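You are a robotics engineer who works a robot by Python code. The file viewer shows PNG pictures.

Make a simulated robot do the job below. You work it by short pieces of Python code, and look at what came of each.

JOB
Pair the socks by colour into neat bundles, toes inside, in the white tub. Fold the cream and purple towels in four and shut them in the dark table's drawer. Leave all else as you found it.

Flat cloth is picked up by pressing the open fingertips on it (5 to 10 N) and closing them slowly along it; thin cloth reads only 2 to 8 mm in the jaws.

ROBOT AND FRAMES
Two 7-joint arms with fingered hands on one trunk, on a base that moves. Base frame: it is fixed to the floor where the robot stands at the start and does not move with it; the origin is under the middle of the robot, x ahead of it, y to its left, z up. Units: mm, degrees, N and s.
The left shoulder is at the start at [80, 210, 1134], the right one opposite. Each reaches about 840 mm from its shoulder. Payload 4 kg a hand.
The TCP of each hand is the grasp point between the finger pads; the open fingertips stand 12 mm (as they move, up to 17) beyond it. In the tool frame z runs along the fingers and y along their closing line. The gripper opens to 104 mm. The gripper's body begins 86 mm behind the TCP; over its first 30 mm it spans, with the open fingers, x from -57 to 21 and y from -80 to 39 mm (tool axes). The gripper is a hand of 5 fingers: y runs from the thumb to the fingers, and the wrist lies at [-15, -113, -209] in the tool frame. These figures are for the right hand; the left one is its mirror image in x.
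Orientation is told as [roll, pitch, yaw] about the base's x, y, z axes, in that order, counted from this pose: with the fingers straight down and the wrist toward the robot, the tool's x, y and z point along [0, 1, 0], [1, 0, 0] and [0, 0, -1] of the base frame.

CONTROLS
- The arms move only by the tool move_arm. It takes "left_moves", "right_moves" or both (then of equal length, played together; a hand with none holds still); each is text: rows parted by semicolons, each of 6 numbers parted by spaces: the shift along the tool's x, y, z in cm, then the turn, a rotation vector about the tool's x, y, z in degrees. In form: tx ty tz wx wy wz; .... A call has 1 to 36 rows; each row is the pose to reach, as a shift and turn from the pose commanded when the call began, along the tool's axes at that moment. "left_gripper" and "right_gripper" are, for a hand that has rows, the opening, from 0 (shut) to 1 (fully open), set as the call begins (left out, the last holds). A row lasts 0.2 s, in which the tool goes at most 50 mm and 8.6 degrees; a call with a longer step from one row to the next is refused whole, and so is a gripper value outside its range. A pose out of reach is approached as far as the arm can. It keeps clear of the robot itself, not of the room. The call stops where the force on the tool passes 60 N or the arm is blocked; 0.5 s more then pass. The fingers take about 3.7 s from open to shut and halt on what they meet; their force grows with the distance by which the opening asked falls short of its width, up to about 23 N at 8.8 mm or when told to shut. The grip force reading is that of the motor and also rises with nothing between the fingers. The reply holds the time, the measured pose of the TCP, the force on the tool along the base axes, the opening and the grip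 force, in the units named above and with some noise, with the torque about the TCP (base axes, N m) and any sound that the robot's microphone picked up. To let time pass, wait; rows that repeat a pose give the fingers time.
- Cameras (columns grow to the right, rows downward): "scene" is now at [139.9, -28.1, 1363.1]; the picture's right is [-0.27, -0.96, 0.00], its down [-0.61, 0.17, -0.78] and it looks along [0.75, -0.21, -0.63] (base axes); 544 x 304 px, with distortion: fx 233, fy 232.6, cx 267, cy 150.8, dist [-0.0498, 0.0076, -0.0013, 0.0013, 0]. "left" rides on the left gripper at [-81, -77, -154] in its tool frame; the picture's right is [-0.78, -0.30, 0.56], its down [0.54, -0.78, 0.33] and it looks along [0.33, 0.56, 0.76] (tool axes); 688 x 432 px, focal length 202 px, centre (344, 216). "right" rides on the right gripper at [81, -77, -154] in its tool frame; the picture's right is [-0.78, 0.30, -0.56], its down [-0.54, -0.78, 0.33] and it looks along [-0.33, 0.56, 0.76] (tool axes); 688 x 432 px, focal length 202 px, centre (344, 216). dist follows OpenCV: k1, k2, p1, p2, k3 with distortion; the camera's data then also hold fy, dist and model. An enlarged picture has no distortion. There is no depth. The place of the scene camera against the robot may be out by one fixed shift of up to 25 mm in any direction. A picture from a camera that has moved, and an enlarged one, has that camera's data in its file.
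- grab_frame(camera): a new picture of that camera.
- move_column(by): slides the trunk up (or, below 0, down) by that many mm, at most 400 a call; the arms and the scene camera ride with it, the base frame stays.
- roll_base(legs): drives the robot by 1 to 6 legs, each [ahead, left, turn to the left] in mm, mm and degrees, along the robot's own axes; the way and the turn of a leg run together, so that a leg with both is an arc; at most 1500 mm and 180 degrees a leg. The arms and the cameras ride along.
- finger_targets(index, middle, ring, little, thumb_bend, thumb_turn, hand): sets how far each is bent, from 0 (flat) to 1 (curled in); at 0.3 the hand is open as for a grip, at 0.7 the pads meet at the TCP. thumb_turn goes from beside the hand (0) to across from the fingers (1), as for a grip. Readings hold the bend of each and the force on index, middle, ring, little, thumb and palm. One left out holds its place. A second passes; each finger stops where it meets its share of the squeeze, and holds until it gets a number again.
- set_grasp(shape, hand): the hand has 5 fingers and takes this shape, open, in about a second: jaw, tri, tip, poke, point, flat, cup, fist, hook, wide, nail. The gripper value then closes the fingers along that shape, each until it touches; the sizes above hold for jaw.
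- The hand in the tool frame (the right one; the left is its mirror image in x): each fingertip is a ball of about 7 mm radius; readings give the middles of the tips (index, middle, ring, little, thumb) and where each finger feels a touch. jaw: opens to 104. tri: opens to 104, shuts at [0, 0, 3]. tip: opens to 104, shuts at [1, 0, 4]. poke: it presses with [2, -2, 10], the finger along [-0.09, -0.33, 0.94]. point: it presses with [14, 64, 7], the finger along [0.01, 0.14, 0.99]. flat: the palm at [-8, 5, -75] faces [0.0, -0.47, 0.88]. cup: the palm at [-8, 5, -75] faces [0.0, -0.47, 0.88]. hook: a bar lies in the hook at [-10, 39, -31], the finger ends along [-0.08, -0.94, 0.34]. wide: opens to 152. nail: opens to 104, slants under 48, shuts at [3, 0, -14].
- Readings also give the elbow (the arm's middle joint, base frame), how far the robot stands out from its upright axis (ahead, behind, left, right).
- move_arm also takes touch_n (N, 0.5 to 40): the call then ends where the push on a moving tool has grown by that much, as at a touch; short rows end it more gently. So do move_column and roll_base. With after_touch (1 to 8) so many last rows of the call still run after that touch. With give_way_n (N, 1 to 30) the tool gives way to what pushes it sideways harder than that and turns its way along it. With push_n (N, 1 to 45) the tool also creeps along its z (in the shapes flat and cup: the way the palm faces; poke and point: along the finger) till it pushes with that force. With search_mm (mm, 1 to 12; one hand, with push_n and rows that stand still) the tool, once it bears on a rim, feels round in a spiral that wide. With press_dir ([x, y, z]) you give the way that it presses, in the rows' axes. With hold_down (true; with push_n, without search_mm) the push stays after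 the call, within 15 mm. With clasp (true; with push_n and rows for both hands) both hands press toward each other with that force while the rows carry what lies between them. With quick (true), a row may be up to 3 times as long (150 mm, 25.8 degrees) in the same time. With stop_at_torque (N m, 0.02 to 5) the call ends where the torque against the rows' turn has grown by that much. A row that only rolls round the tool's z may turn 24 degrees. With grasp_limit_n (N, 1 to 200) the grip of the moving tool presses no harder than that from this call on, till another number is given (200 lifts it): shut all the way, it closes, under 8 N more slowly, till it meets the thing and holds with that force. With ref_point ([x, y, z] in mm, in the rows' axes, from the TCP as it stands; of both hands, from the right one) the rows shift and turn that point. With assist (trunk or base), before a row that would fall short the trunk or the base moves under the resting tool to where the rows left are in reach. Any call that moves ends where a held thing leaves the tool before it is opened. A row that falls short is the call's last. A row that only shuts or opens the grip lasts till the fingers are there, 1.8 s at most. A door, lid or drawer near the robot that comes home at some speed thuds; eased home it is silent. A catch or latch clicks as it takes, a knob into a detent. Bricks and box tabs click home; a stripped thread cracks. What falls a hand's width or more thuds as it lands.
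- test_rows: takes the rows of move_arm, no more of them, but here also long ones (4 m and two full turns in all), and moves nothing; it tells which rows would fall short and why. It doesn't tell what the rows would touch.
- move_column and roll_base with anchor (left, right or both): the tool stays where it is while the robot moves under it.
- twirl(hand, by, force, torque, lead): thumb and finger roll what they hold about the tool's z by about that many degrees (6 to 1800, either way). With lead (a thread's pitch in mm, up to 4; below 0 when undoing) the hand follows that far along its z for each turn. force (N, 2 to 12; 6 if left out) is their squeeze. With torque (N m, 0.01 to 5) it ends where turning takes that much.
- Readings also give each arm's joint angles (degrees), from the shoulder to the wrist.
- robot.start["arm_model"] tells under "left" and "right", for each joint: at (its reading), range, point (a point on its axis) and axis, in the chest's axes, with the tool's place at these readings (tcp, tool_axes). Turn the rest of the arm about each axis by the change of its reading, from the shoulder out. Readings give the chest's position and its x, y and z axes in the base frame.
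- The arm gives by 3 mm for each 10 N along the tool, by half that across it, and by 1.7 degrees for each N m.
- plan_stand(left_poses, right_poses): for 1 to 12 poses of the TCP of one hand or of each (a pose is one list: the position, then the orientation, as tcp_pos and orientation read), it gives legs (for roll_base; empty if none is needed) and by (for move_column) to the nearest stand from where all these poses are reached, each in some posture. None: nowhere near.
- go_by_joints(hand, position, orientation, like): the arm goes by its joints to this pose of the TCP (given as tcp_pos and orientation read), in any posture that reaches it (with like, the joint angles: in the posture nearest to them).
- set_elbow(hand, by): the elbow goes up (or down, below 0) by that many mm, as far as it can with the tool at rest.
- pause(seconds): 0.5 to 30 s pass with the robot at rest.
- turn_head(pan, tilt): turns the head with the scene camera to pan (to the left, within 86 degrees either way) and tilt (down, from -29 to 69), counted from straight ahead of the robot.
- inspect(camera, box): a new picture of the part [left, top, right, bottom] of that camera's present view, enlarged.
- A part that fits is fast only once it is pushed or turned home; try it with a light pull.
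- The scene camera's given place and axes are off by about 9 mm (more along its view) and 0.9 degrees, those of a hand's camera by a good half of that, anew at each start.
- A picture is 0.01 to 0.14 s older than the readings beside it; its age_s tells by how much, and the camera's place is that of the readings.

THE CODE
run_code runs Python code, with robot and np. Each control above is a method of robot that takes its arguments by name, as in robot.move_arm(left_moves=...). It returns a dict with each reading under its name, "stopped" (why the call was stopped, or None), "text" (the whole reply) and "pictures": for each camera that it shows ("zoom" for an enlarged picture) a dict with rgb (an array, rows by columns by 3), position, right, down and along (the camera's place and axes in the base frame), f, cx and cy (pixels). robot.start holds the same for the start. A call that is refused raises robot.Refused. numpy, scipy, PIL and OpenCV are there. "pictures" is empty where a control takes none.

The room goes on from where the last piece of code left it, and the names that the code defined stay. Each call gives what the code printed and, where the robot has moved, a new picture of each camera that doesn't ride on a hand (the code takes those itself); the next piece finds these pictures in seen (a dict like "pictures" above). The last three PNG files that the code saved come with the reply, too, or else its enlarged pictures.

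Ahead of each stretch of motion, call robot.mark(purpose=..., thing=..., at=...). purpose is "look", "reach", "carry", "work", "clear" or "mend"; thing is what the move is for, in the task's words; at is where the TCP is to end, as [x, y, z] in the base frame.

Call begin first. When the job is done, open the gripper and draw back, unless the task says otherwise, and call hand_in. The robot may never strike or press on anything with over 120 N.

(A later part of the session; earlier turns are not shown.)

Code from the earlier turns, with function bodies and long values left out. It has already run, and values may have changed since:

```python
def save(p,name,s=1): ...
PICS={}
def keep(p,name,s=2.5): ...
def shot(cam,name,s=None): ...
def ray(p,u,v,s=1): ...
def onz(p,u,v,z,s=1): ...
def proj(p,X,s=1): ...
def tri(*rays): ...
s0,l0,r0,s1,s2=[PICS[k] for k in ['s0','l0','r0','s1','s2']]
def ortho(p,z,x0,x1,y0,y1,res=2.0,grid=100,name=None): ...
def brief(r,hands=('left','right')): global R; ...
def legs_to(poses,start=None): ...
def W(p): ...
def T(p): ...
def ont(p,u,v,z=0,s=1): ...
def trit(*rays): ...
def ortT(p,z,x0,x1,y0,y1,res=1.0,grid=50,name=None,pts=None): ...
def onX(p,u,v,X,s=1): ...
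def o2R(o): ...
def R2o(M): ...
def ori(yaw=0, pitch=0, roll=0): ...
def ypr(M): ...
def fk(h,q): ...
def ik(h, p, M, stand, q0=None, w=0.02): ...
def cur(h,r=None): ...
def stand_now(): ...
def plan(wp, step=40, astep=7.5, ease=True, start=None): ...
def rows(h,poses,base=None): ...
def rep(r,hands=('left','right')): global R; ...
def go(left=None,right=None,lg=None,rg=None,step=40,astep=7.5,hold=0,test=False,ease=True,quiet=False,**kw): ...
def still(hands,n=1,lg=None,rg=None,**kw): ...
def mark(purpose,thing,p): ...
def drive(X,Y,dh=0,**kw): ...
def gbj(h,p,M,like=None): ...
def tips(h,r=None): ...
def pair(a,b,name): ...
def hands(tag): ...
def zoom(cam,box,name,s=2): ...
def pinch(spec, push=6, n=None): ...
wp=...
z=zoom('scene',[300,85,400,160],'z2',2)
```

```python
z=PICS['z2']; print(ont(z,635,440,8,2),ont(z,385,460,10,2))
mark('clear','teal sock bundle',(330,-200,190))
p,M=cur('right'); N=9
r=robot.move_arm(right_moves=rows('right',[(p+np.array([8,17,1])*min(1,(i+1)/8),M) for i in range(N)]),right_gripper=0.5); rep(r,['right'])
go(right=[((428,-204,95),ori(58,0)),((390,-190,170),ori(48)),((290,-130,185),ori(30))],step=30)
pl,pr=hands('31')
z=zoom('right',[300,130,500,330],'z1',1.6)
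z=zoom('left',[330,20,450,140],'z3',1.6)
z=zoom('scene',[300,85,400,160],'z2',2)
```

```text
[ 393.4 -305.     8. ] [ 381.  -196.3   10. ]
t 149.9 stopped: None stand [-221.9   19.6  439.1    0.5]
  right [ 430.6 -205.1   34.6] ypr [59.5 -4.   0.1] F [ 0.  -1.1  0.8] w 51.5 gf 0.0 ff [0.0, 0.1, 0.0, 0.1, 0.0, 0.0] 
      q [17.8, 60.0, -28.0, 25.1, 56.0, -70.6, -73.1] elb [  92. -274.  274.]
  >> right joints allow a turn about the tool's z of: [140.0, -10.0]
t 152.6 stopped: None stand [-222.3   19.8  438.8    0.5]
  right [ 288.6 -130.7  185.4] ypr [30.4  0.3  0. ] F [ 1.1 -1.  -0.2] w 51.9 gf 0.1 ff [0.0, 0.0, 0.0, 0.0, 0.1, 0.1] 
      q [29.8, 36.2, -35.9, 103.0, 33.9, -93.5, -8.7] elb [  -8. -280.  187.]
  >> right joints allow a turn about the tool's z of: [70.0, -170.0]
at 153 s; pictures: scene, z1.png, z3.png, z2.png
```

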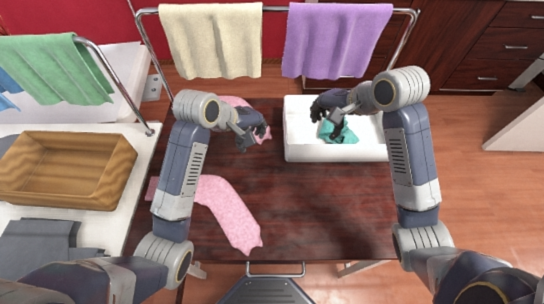

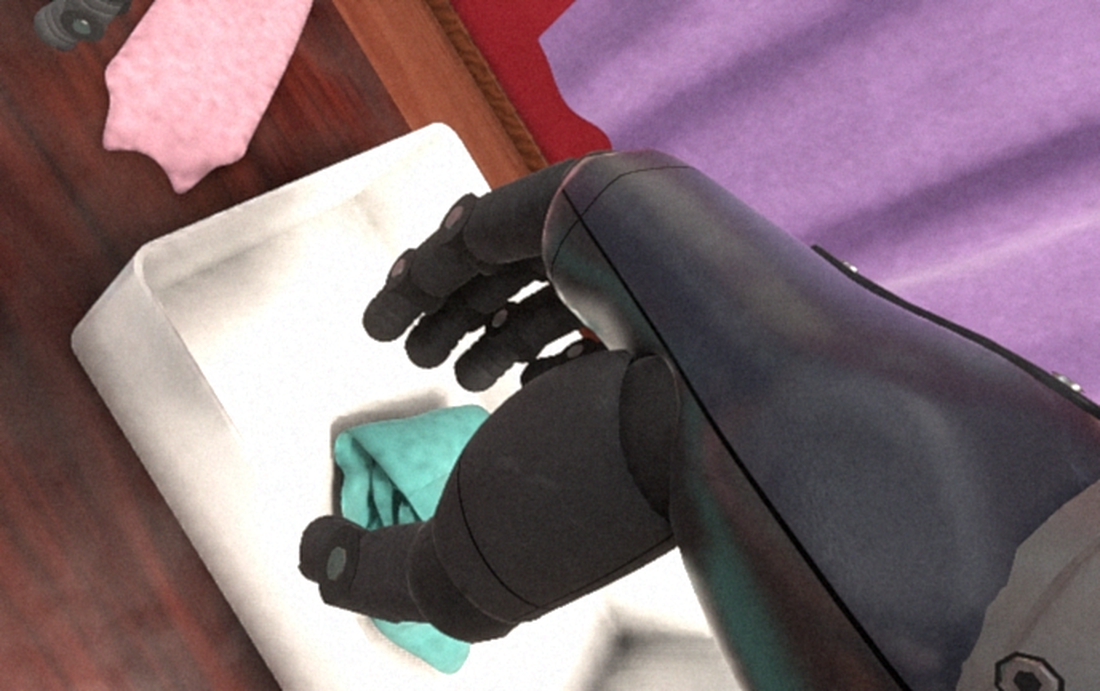

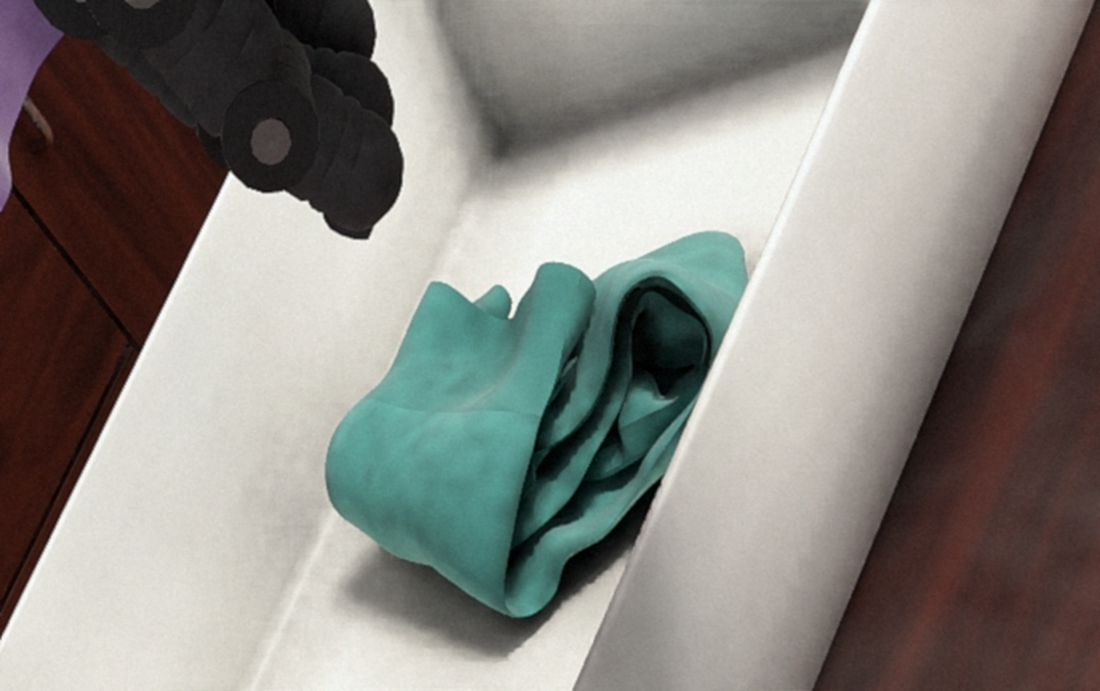

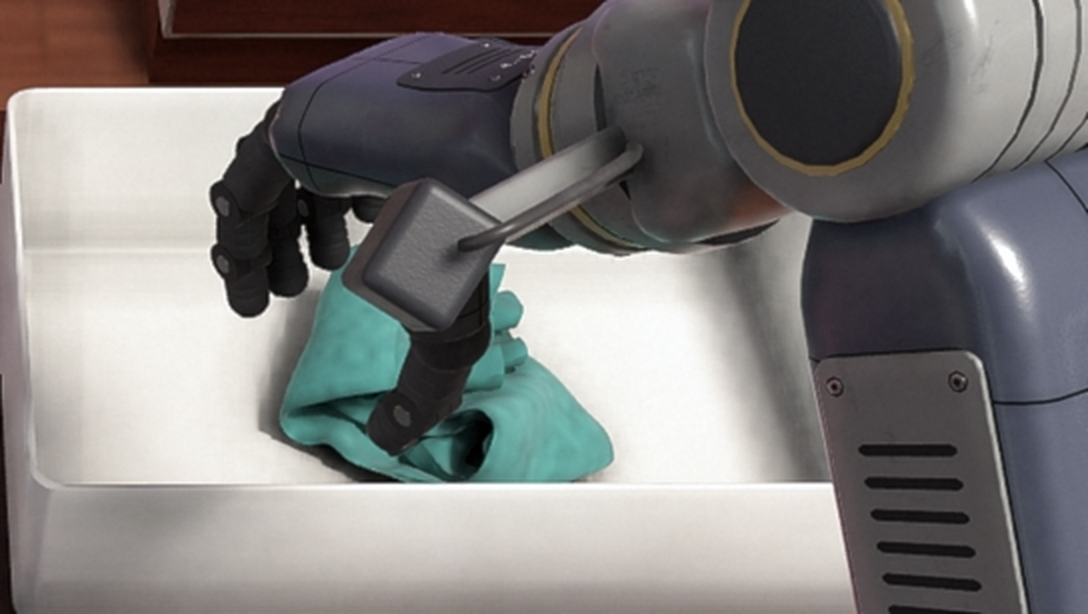

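```python
mark('reach','pink sock',(445,285,70))
go(left=[((350,190,130),ori(-18)),((445,285,120),ori(0,4))],right=[((335,-20,185),ori(30)),((385,50,135),ori(30))],lg=0.36,rg=0.36,step=35)
rep(robot.move_column(by=-50))
pl,pr=hands('32')
pair(ortT(pl,3,330,650,-60,420,0.7),ortT(pr,3,330,650,-60,420,0.7),'o1.png')
p=shot('scene','s32')
for h,pp,M in [('left',(552,290,14),ori(0,4)),('right',(402,50,14),ori(30)),('left',(203,357,15),ori(-85)),('left',(203,320,75),ori(-85)),('right',(55,75,15),ori(38)),('right',(200,245,45),ori(83))]:
    q,e,pts=ik(h,pp,M,stand_now(),R[h+'_joint angles']); print(h,pp,q.round(0),round(e,1),pts[3].round(0),pts[5].round(0))
```

```text
t 155.8 stopped: None stand [-221.4   21.1  438.8    0.5]
  left [445.2 284.3 119.3] ypr [0.  4.  0.2] F [-0.6  0.4 -0.2] w 37.4 gf 0.0 ff [0.0, 0.1, 0.0, 0.0, 0.0, 0.0] 
      q [6.7, 42.6, 2.5, 66.7, 4.7, -68.5, -9.6] elb [ 41. 253. 205.]
  right [385.5  49.7 134.7] ypr [29.9 -0.   0.1] F [ 0.  -0.8  1. ] w 39.0 gf 0.1 ff [0.0, 0.0, 0.0, 0.1, 0.0, 0.0] 
      q [-0.3, 50.3, -38.3, 67.6, 25.3, -71.5, 7.8] elb [  76. -199.  235.]
  >> left joints allow a turn about the tool's z of: [70.0, -100.0] | right joints allow a turn about the tool's z of: [100.0, -70.0]
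t 157.0 stopped: None stand [-221.8   20.9  389.7    0.5]
  left [444.5 284.5  71. ] ypr [0.  4.1 0.2] F [ 0.1  0.9 -1.7] w 37.4 gf 0.0 ff [0.1, 0.0, 0.1, 0.0, 0.1, 0.1] 
      q [6.6, 42.6, 2.7, 66.8, 4.6, -68.6, -9.7] elb [ 40. 252. 155.]
  right [385.6  49.2  85.4] ypr [29.9 -0.   0.1] F [-0.5 -1.3  0.2] w 39.0 gf 0.1 ff [0.0, 0.0, 0.0, 0.1, 0.0, 0.1] 
      q [0.3, 50.6, -39.6, 67.5, 26.0, -71.1, 8.3] elb [  78. -202.  188.]
left (552, 290, 14) [  7.  70.   3.   5.   6. -35. -13.] 0.4 [131. 264. 271.] [424. 305. 215.]
right (402, 50, 14) [ -1.  48. -40.  57.  25. -59.   5.] 0.0 [  73. -197.  176.] [311. -20. 223.]
left (203, 357, 15) [  53.   35.  -31.   73.   56. -112.  -96.] 0.0 [-58. 363. 134.] [208. 471. 224.]
left (203, 320, 75) [  57.   40.  -42.   84.   68. -112.  -81.] 0.0 [-58. 390. 151.] [208. 434. 284.]
right (55, 75, 15) [-12.  -9. -42. 119. -15. -76.  13.] 0.0 [-198. -216.   95.] [-25.  -7. 224.]
right (200, 245, 45) [-20.  49. -45.  64.  47. -67. -24.] 0.0 [  69. -129.  181.] [201. 131. 254.]
at 157 s; pictures: scene, h32.png, o1.png, s32.png
```

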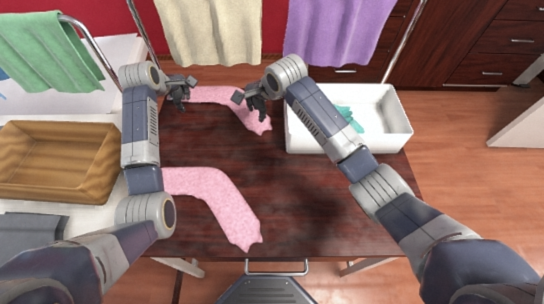

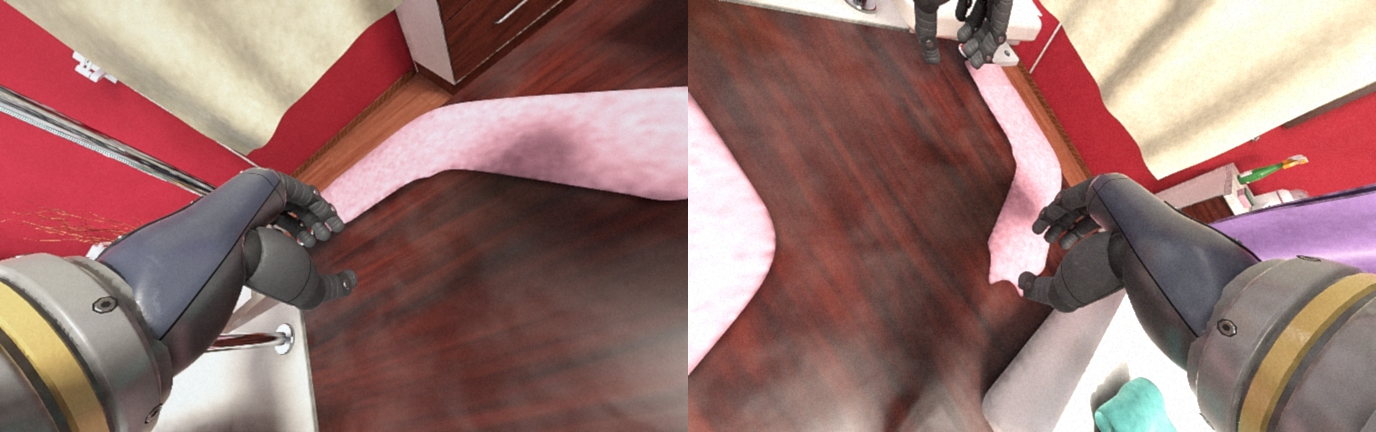

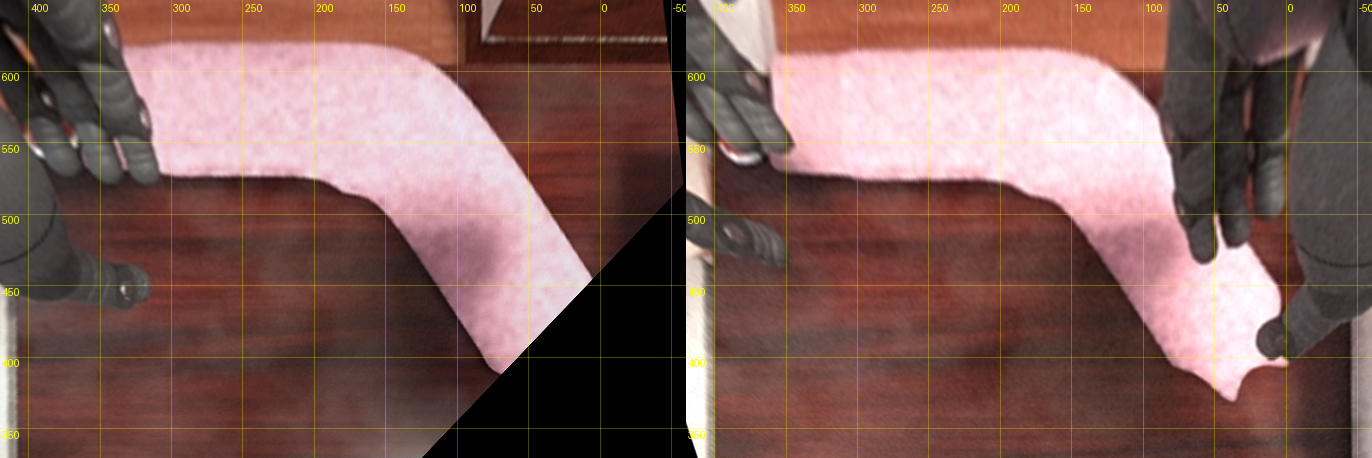

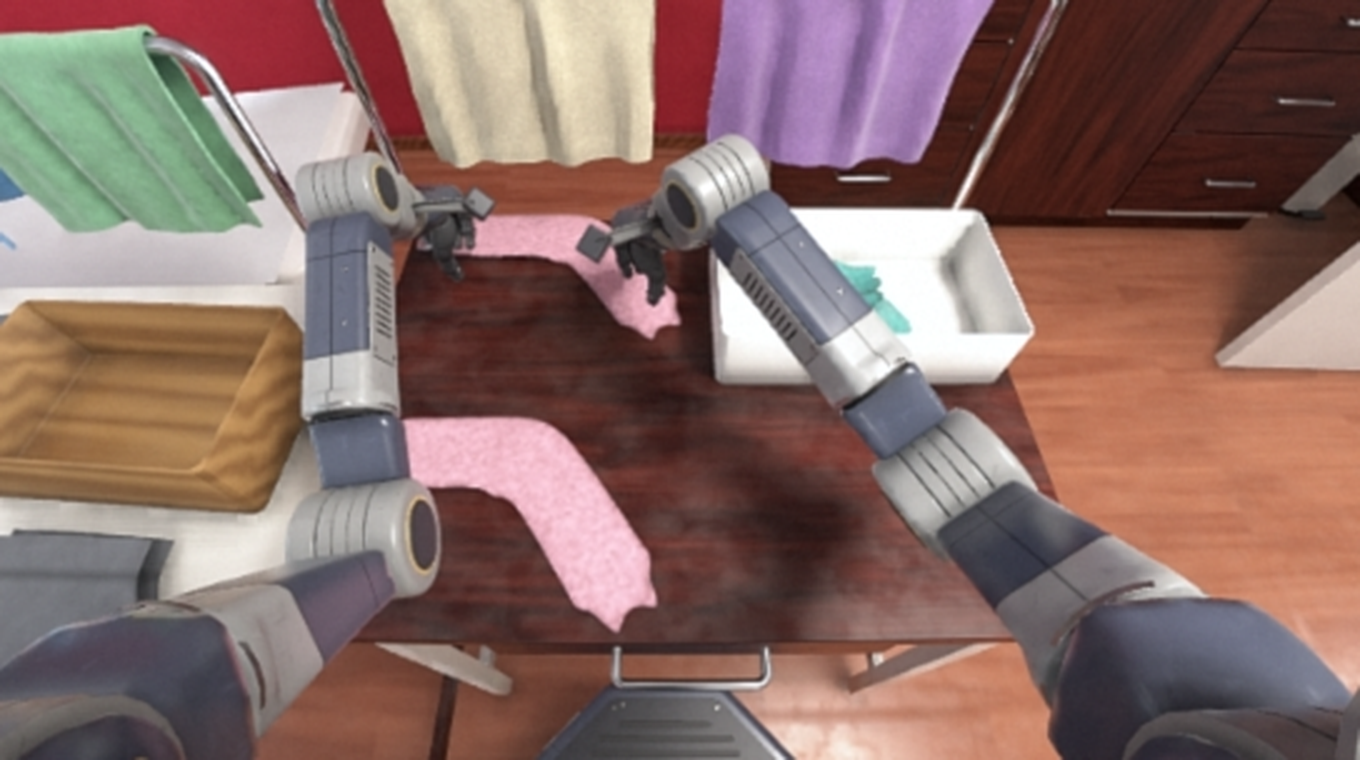

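```python
Lw=[((490,288,36),ori(0,6)),((545,290,29),ori(0,6)),((553,290,19),ori(0,5))]
Rw=[((405,45,60),ori(33)),((417,42,32),None),((418,42,18),None)]
go(left=Lw[:2]+[((554,290,12),ori(0,5))],right=Rw,test=True);
```

```text
6 rows: every row is in reach
left fingertips at the last pose, as now bent (base frame): [[534.0, -370.0, 808.0], [534.0, -388.0, 808.0], [536.0, -404.0, 812.0], [535.0, -420.0, 824.0], [585.0, -373.0, 804.0]]
right fingertips at the last pose, as now bent (base frame): [[660.0, -138.0, 812.0], [650.0, -124.0, 812.0], [639.0, -112.0, 816.0], [628.0, -101.0, 828.0], [698.0, -101.0, 813.0]]
at 157 s; pictures: scene
```

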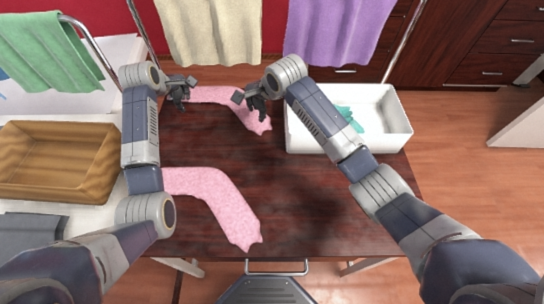

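```python
Lw=[((490,288,36),ori(0,6)),((543,290,29),ori(0,5)),((552,290,19),ori(0,2.5))]
t=robot.test_rows(left_moves=rows('left',[(np.array([552,290,11.]),ori(0,2.5))]))['text']; print(t[:200])
mark('reach','pink sock',(552,290,15))
go(left=Lw,right=Rw,step=22)
still(['left','right'],n=5,push_n=6)
print(tips('left'),tips('right'))
pl,pr=hands('33')
```

```text
left hand would fall short: row 1 (row 1: joint 4 at its end (1 is at the shoulder); short by 6.0 mm and 0.0 degrees; the last pose is in reach with the trunk moved by -50.0 mm; with assist the robot 
t 159.2 stopped: None stand [-221.    21.   389.7    0.5]
  left [552.1 290.1  19.8] ypr [ 0.1  2.9 -0.2] F [-0.  -0.4 -1.9] w 37.4 gf 0.1 ff [0.1, 0.1, 0.0, 0.0, 0.1, 0.0] 
      q [7.1, 72.3, 2.7, 3.6, 5.7, -36.3, -12.3] elb [131. 266. 279.]
  right [418.2  41.7  17.4] ypr [33.  -0.1 -0.1] F [ 0.8 -0.7  1.1] w 39.0 gf 0.2 ff [0.1, 0.0, 0.0, 0.1, 0.0, 0.0] 
      q [-1.6, 50.6, -38.5, 51.6, 30.0, -57.5, -2.2] elb [  78. -194.  187.]
  >> left hand out of reach, approached as far as the arm can: row 8 (row 8: joint 4 at its end (1 is at the shoulder); short by 4.0 mm and 1.0 degrees) | left joints allow a turn about the tool's z of: [0.0, -20.0] | right joints allow a turn about the tool's z of: [80.0, -50.0]
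t 159.9 stopped: None stand [-221.4   21.   389.8    0.5]
  left [551.3 290.   15.3] ypr [ 0.1  3.  -0.2] F [-0.6  0.6 -0.4] w 37.4 gf 0.0 ff [0.0, 0.1, 0.0, 0.0, 0.1, 0.1] 
      q [7.1, 72.5, 2.8, 2.2, 5.8, -35.1, -12.5] elb [132. 266. 281.]
  right [417.8  42.   15.2] ypr [33.  -0.  -0.1] F [ 0.4 -0.4  1.9] w 39.0 gf 0.1 ff [0.0, 0.1, 0.0, 0.1, 0.0, 0.1] 
      q [-1.6, 50.4, -38.5, 51.4, 29.9, -57.1, -2.3] elb [  77. -194.  187.]
  >> left hand out of reach, approached as far as the arm can: row 2 (row 2: joint 4 at its end (1 is at the shoulder); short by 0.0 mm and 0.0 degrees) | left joints allow a turn about the tool's z of: [0.0, -20.0] | right joints allow a turn about the tool's z of: [80.0, -50.0]
[[576.1 283.8  13.1]
 [576.9 300.9  12.5]
 [577.6 318.3  16.5]
 [579.9 333.8  28.3]
 [525.6 289.1  10.5]] [[436.6  61.6  10.4]
 [444.5  46.1  11.1]
 [455.8  32.9  15.9]
 [465.8  22.   26.6]
 [395.   27.3  12.7]]
at 160 s; pictures: scene, h33.png
```

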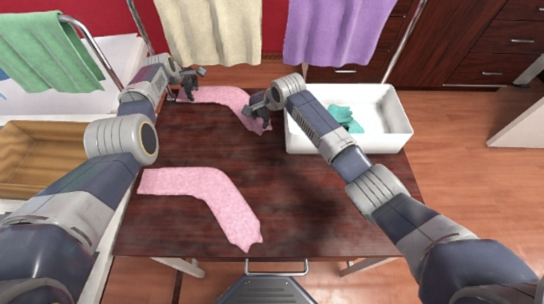

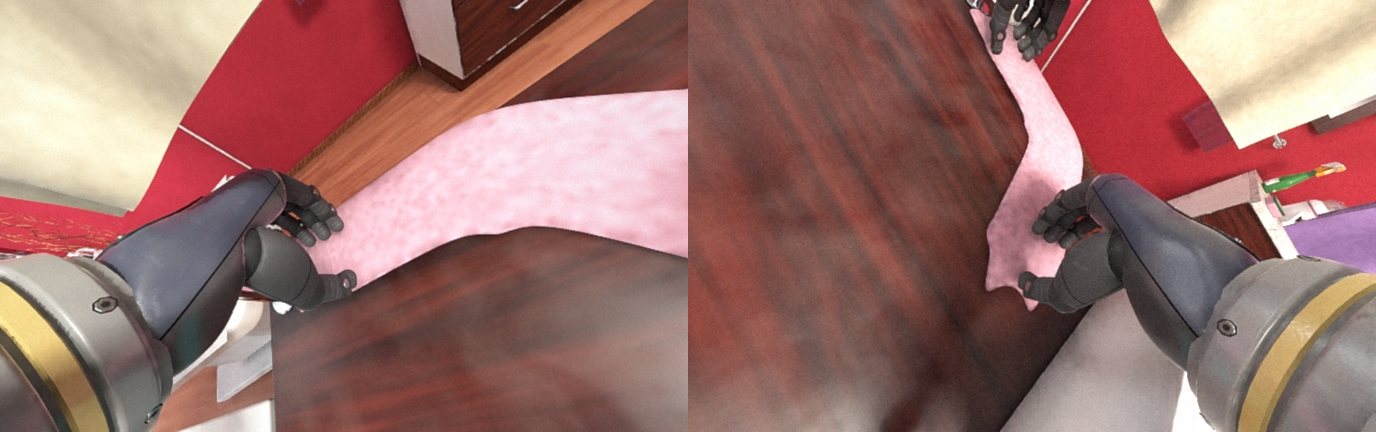

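```python
mark('reach','pink sock',(552,290,13))
rep(robot.move_column(by=-40,anchor='both'))
mark('work','pink sock',(545,290,13))
pinch({'left':(0,0,0),'right':(10,7,0)})
print(tips('left'),tips('right'))
pl,pr=hands('34')
```

```text
t 161.3 stopped: None stand [-221.8   20.9  349.6    0.5]
  left [551.2 289.9  15. ] ypr [ 0.1  2.8 -0.2] F [-1.3 -0.8  1.7] w 38.6 gf 0.1 ff [0.0, 0.0, 0.1, 0.0, 0.1, 0.1] 
      q [6.9, 69.9, 2.4, 15.0, 4.9, -45.3, -10.7] elb [127. 264. 228.]
  right [417.5  41.9  15.4] ypr [33.  -0.  -0.1] F [-0.  -0.2  2.9] w 38.6 gf 0.0 ff [0.0, 0.0, 0.1, 0.0, 0.1, 0.1] 
      q [-0.8, 53.0, -38.3, 55.6, 30.4, -63.0, -0.7] elb [  86. -197.  156.]
t 162.6 stopped: None stand [-222.6   20.6  349.6    0.5]
  left [551.6 289.9  14.7] ypr [ 0.1  2.9 -0.2] F [-2.4 -0.6  5.8] w 39.4 gf 0.0 ff [0.1, 0.0, 0.0, 0.0, 0.0, 0.0] 
      q [6.9, 70.3, 2.4, 13.9, 4.9, -44.7, -10.8] elb [128. 264. 230.]
  right [418.1  42.5  14.4] ypr [32.9  0.3 -0.1] F [1.1 0.  5.2] w 35.1 gf 3.5 ff [0.1, 0.1, 0.0, 0.1, 0.1, 0.0] 
      q [-0.9, 52.8, -38.2, 55.4, 30.3, -62.5, -0.8] elb [  85. -197.  156.]
  >> left joints allow a turn about the tool's z of: [10.0, -30.0] | right joints allow a turn about the tool's z of: [90.0, -50.0]
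t 165.5 stopped: None stand [-223.5   20.4  349.6    0.5]
  left [552.4 289.5  13.5] ypr [ 0.1  3.4 -0.3] F [-0.  1.  7.] w 4.7 gf 22.6 ff [0.0, 0.0, 0.0, 0.0, 0.0, 0.1] 
      q [6.9, 70.3, 2.5, 13.5, 5.1, -43.8, -11.1] elb [128. 264. 230.]
  right [426.7  49.5  14.7] ypr [33.   0.2  0. ] F [-0.7 -0.8  6.8] w 4.3 gf 22.5 ff [0.1, 0.1, 0.2, 0.0, 0.1, 0.1] 
      q [-2.8, 55.0, -37.7, 51.0, 31.2, -60.9, -1.4] elb [  93. -189.  165.]
  >> left joints allow a turn about the tool's z of: [10.0, -30.0] | right joints allow a turn about the tool's z of: [80.0, -50.0]
[[564.9 284.3  10.4]
 [558.8 300.1  10.6]
 [556.9 317.5  13.5]
 [558.5 332.5  25.5]
 [552.3 287.6  14.3]] [[433.3  59.9  10.1]
 [437.6  43.6  12.3]
 [446.2  28.8  15.4]
 [454.4  16.2  26.5]
 [424.2  49.7  14.1]]
at 166 s; pictures: scene, h34.png
```

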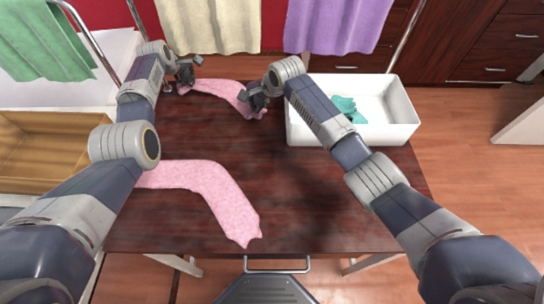

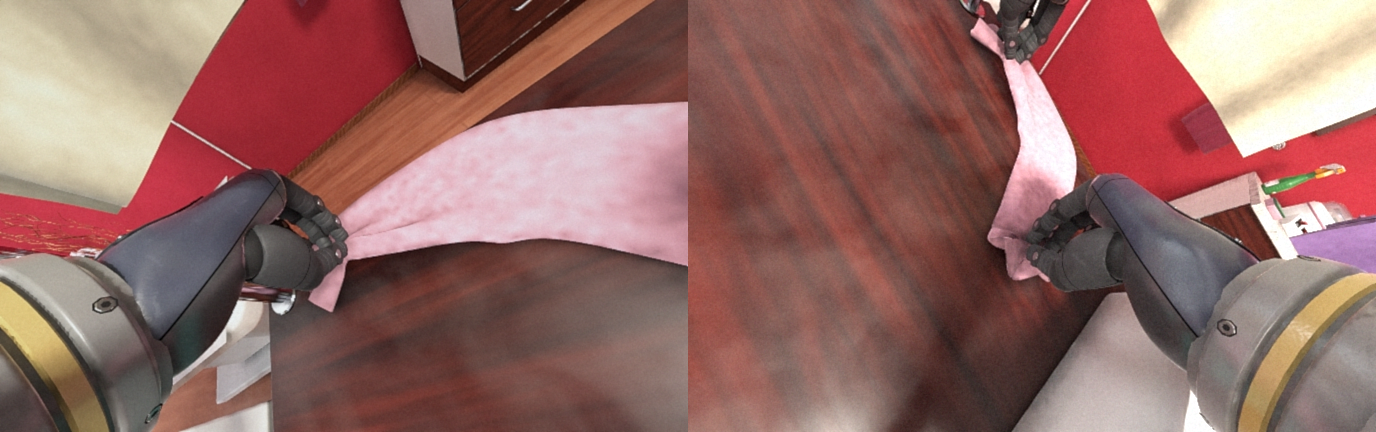

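```python
mark('carry','pink sock',(400,298,118))
go(left=[((538,290,25),ori(0,3)),((470,294,28),ori(0,2)),((400,298,30),ori(0,0))],right=[((414,51,25),ori(33)),((346,56,28),None),((277,60,30),None)],step=28)
rep(robot.move_column(by=85))
pl,pr=hands('35')
p=shot('scene','s35')
ortT(p,3,-30,500,-100,450,0.7,50,'o1.png');
```

```text
t 167.8 stopped: stopped in row 6 (right hand): the held thing left the tool; the commanded pose is now the measured one stand [-221.7   21.   349.4    0.5]
  left [427.1 296.5  25.2] ypr [-0.   0.4  0.2] F [-0.   0.7  0.7] w 1.6 gf 23.6 ff [0.1, 0.0, 0.0, 0.0, 0.0, 0.0] 
      q [8.3, 42.3, 2.5, 67.8, 5.0, -73.0, -10.9] elb [ 39. 258. 114.]
  right [306.   58.   26.3] ypr [32.9 -0.1 -0.1] F [ 0.8 -1.1 -0.2] w 0.0 gf 11.4 ff [0.0, 0.1, 0.1, 0.0, 0.1, 0.1] 
      q [2.6, 38.1, -42.1, 85.0, 19.6, -76.4, 10.4] elb [  28. -210.  104.]
  >> left joints allow a turn about the tool's z of: [70.0, -100.0] | right joints allow a turn about the tool's z of: [130.0, -110.0] | stopped in row 6 (right hand): the held thing left the tool; the commanded pose is now the measured one
t 169.4 stopped: None stand [-221.5   21.1  433.8    0.5]
  left [427.2 296.4 109.4] ypr [-0.   0.4  0.2] F [0.9 1.1 0.5] w 1.6 gf 22.8 ff [0.0, 0.1, 0.0, 0.0, 0.0, 0.0] 
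      q [8.2, 42.3, 2.5, 67.7, 5.0, -73.0, -10.9] elb [ 39. 257. 199.]
  right [306.   57.9 110.8] ypr [33.  -0.2 -0.1] F [-0.2 -0.9 -0.5] w 1.2 gf 23.2 ff [0.0, 0.0, 0.0, 0.1, 0.0, 0.0] 
      q [2.6, 38.1, -42.0, 85.1, 19.7, -76.5, 10.3] elb [  28. -210.  189.]
at 170 s; pictures: scene, h35.png, s35.png, o1.png
```

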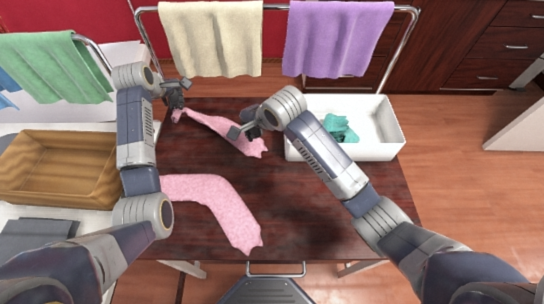

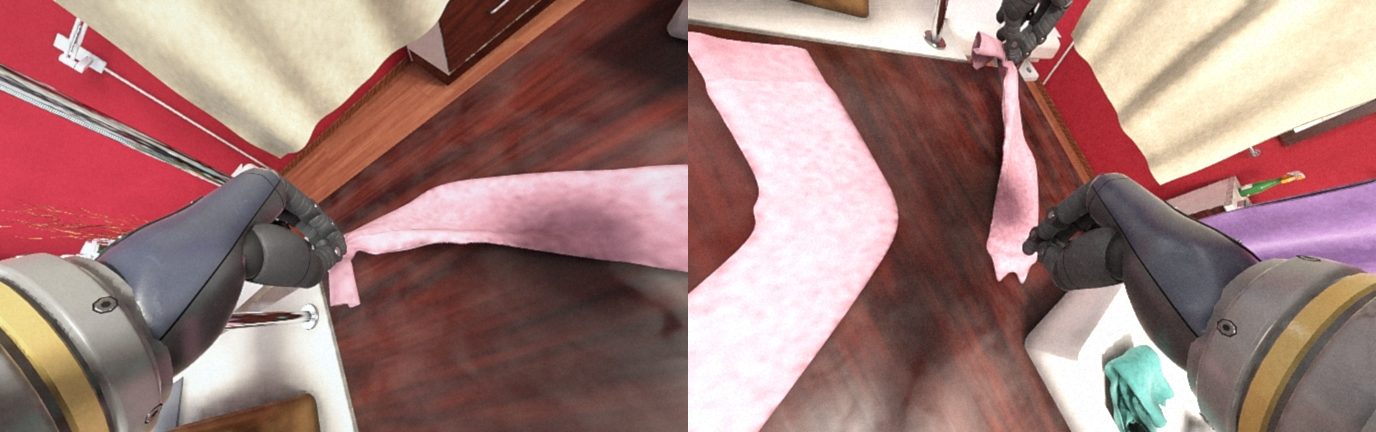

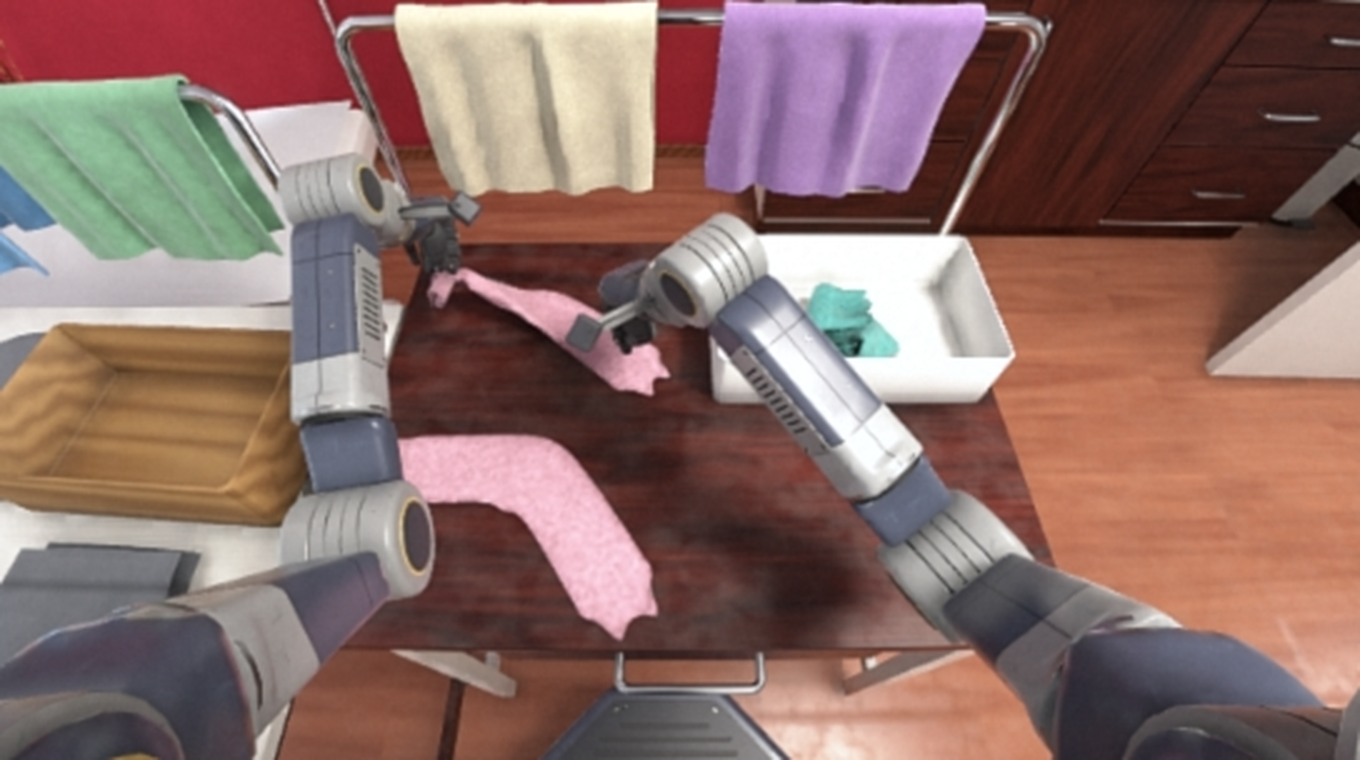

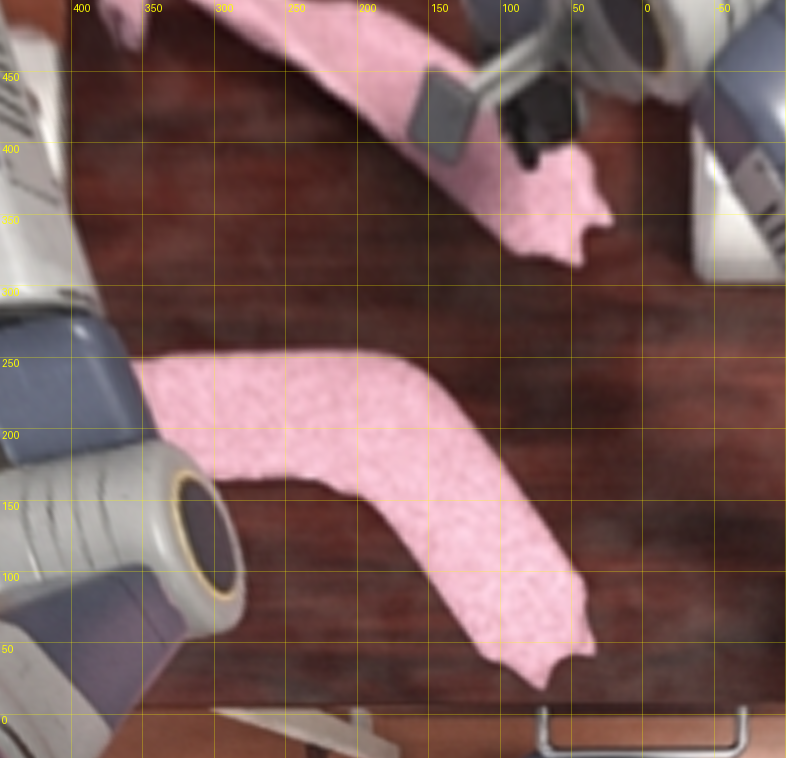

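```python
mark('mend','pink sock',(363,72,14))
go(left=[((424,292,90),ori(0)),((420,288,72),None)],right=[((352,66,62),ori(46)),((363,72,19),ori(48))],rg=0.54,step=16,hold=2)
pinch({'right':(12,14,0)})
print(tips('right'))
pl,pr=hands('36')
z=zoom('right',[270,170,420,340],'z1',1.6)
```

```text
t 172.5 stopped: None stand [-221.6   21.1  433.8    0.5]
  left [419.9 288.   73.4] ypr [ 0.  -0.1  0.2] F [-0.2 -0.1  0.9] w 1.2 gf 23.2 ff [0.1, 0.0, 0.0, 0.1, 0.1, 0.0] 
      q [7.4, 38.6, 2.4, 66.7, 4.7, -68.7, -10.3] elb [ 24. 253. 187.]
  right [363.1  72.4  20. ] ypr [47.9  0.1 -0.1] F [-0.4 -1.1  0.7] w 55.8 gf 0.1 ff [0.0, 0.0, 0.1, 0.0, 0.0, 0.0] 
      q [-1.3, 43.4, -40.4, 55.8, 36.4, -55.3, -17.0] elb [  51. -197.  206.]
  >> left joints allow a turn about the tool's z of: [70.0, -100.0] | right joints allow a turn about the tool's z of: [110.0, -50.0]
t 173.8 stopped: None stand [-222.2   20.9  433.8    0.5]
  right [363.5  72.2  14.6] ypr [47.8  0.4 -0.2] F [ 0.1 -1.2  4.3] w 56.2 gf 0.0 ff [0.1, 0.1, 0.0, 0.0, 0.0, 0.1] 
      q [-1.5, 43.1, -40.3, 54.9, 36.6, -54.2, -17.6] elb [  50. -196.  205.]
  >> right joints allow a turn about the tool's z of: [100.0, -50.0]
t 176.7 stopped: None stand [-222.3   20.9  433.8    0.5]
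  right [375.9  86.3  15. ] ypr [47.9  0.2 -0.2] F [-1.1 -0.8  5.5] w 0.0 gf 23.0 ff [0.1, 0.1, 0.0, 0.0, 0.0, 0.0] 
      q [-4.9, 46.5, -39.5, 48.9, 38.0, -52.3, -17.9] elb [  63. -183.  216.]
  >> right joints allow a turn about the tool's z of: [90.0, -40.0]
[[373.1  94.9  10.3]
 [386.4  79.3  11. ]
 [396.2  68.   15. ]
 [408.2  58.2  27.3]
 [370.   79.4  12.2]]
at 177 s; pictures: scene, h36.png, z1.png
```

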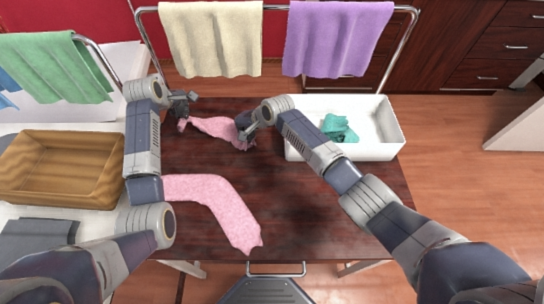

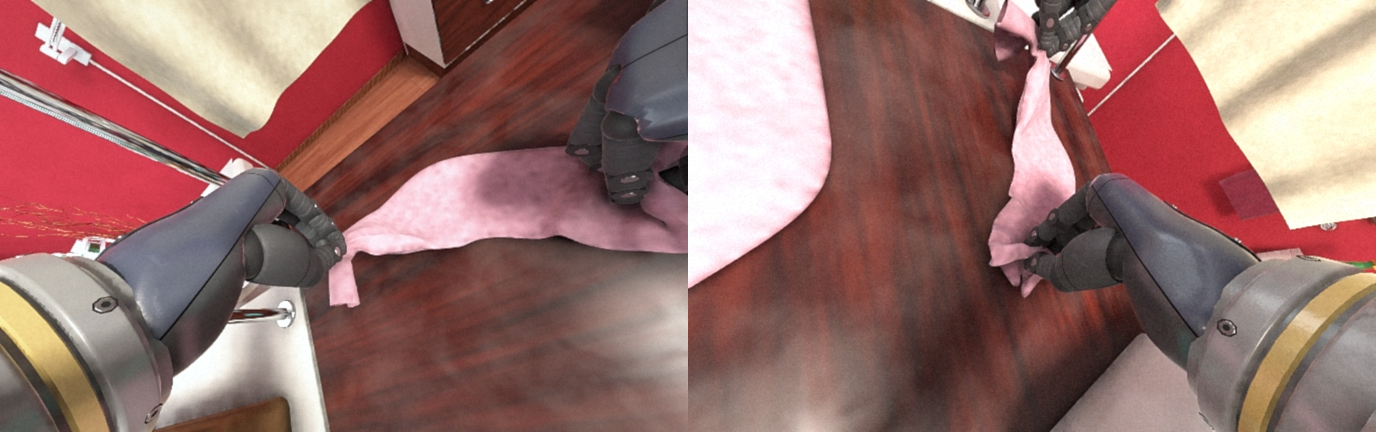

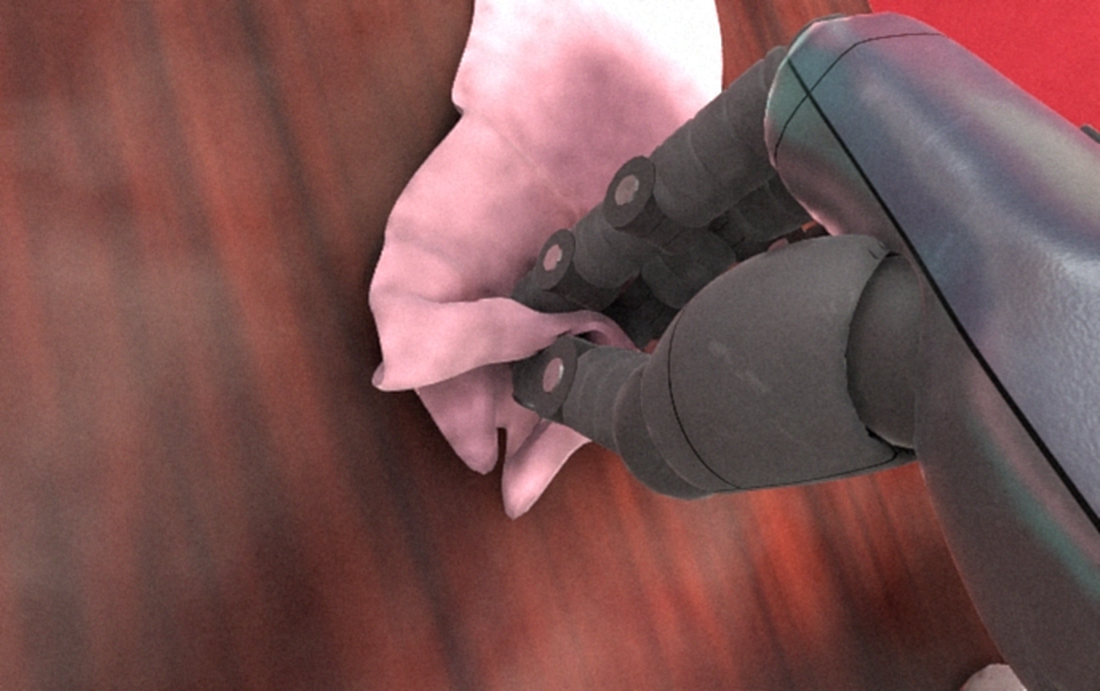

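```python
mark('carry','pink sock',(205,318,28))
go(left=[((400,295,110),ori(0)),((315,300,130),None),((250,296,108),None),((226,308,62),None),((205,318,30),None)],
   right=[((355,75,85),ori(48)),((255,58,130),ori(48)),((158,62,108),ori(46)),((118,80,62),ori(42)),((88,96,32),ori(38))],step=22)
pl,pr=hands('37')
p=shot('scene','s37')
pair(ortT(pl,6,-20,330,0,450,0.66),ortT(pr,6,-20,330,0,450,0.66),'o1.png')
```

```text
t 181.6 stopped: None stand [-223.8   21.   434.8    0.5]
  left [204.5 318.2  29.4] ypr [-0.1  0.3  0.1] F [-0.9 -0.5  0.5] w 1.2 gf 23.3 ff [0.0, 0.0, 0.1, 0.0, 0.0, 0.0] 
      q [15.0, -1.2, 8.1, 107.5, 14.7, -71.8, -23.6] elb [-170.  221.  135.]
  right [87.3 96.1 30. ] ypr [38.3 -0.   0.1] F [ 0.4 -0.8  1.3] w 0.0 gf 22.8 ff [0.0, 0.0, 0.0, 0.0, 0.0, 0.0] 
      q [4.6, -3.3, -55.6, 108.2, -10.5, -70.1, 12.4] elb [-174. -204.  136.]
  >> left joints allow a turn about the tool's z of: [200.0, -110.0] | right joints allow a turn about the tool's z of: [70.0, -220.0]
at 183 s; pictures: scene, h37.png, s37.png, o1.png
```

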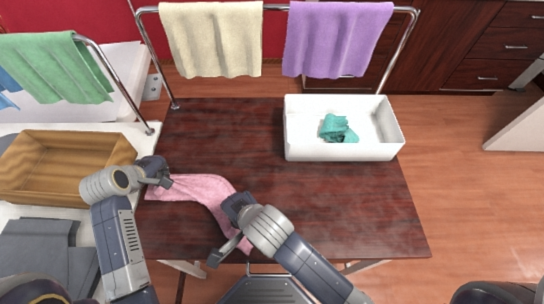

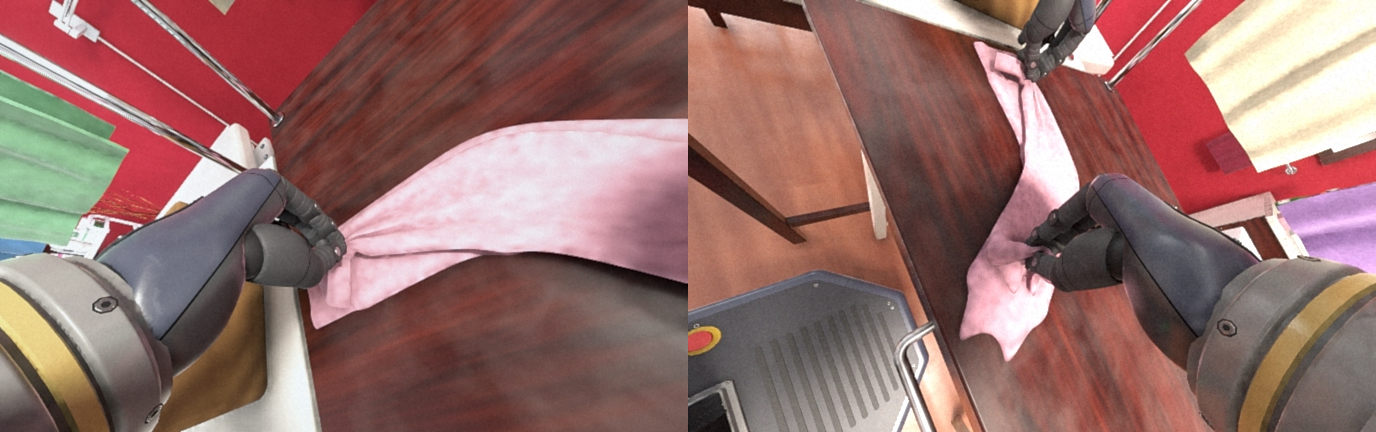

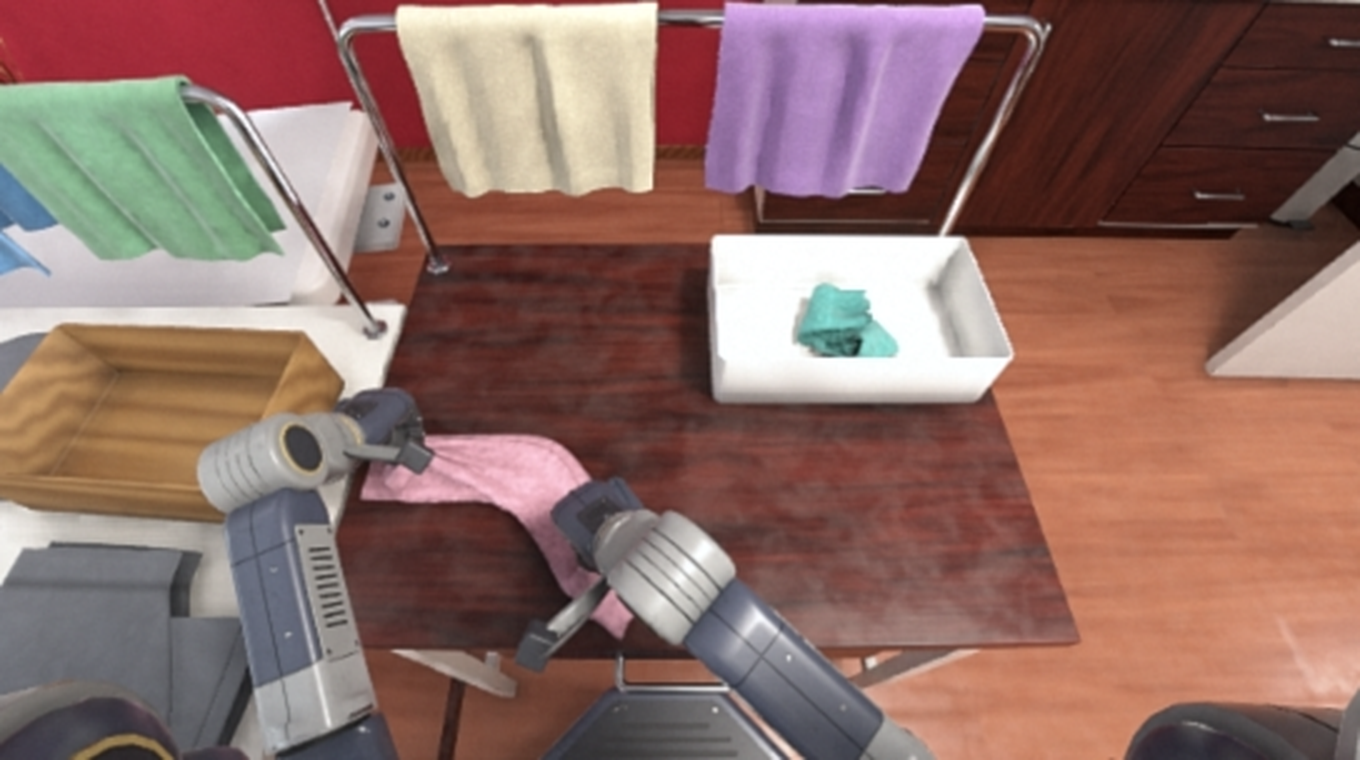

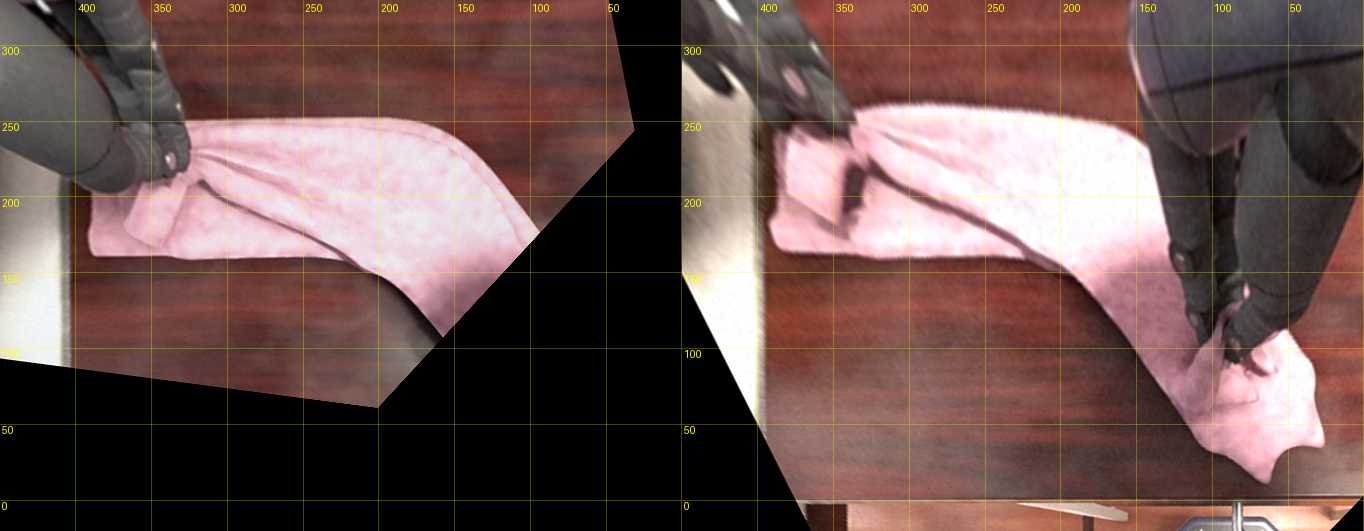

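```python
z=zoom('right',[275,20,385,120],'z1',1.6)
z=zoom('left',[285,210,405,340],'z2',1.6)
```

```text
at 183 s; pictures: z1.png, z2.png
```

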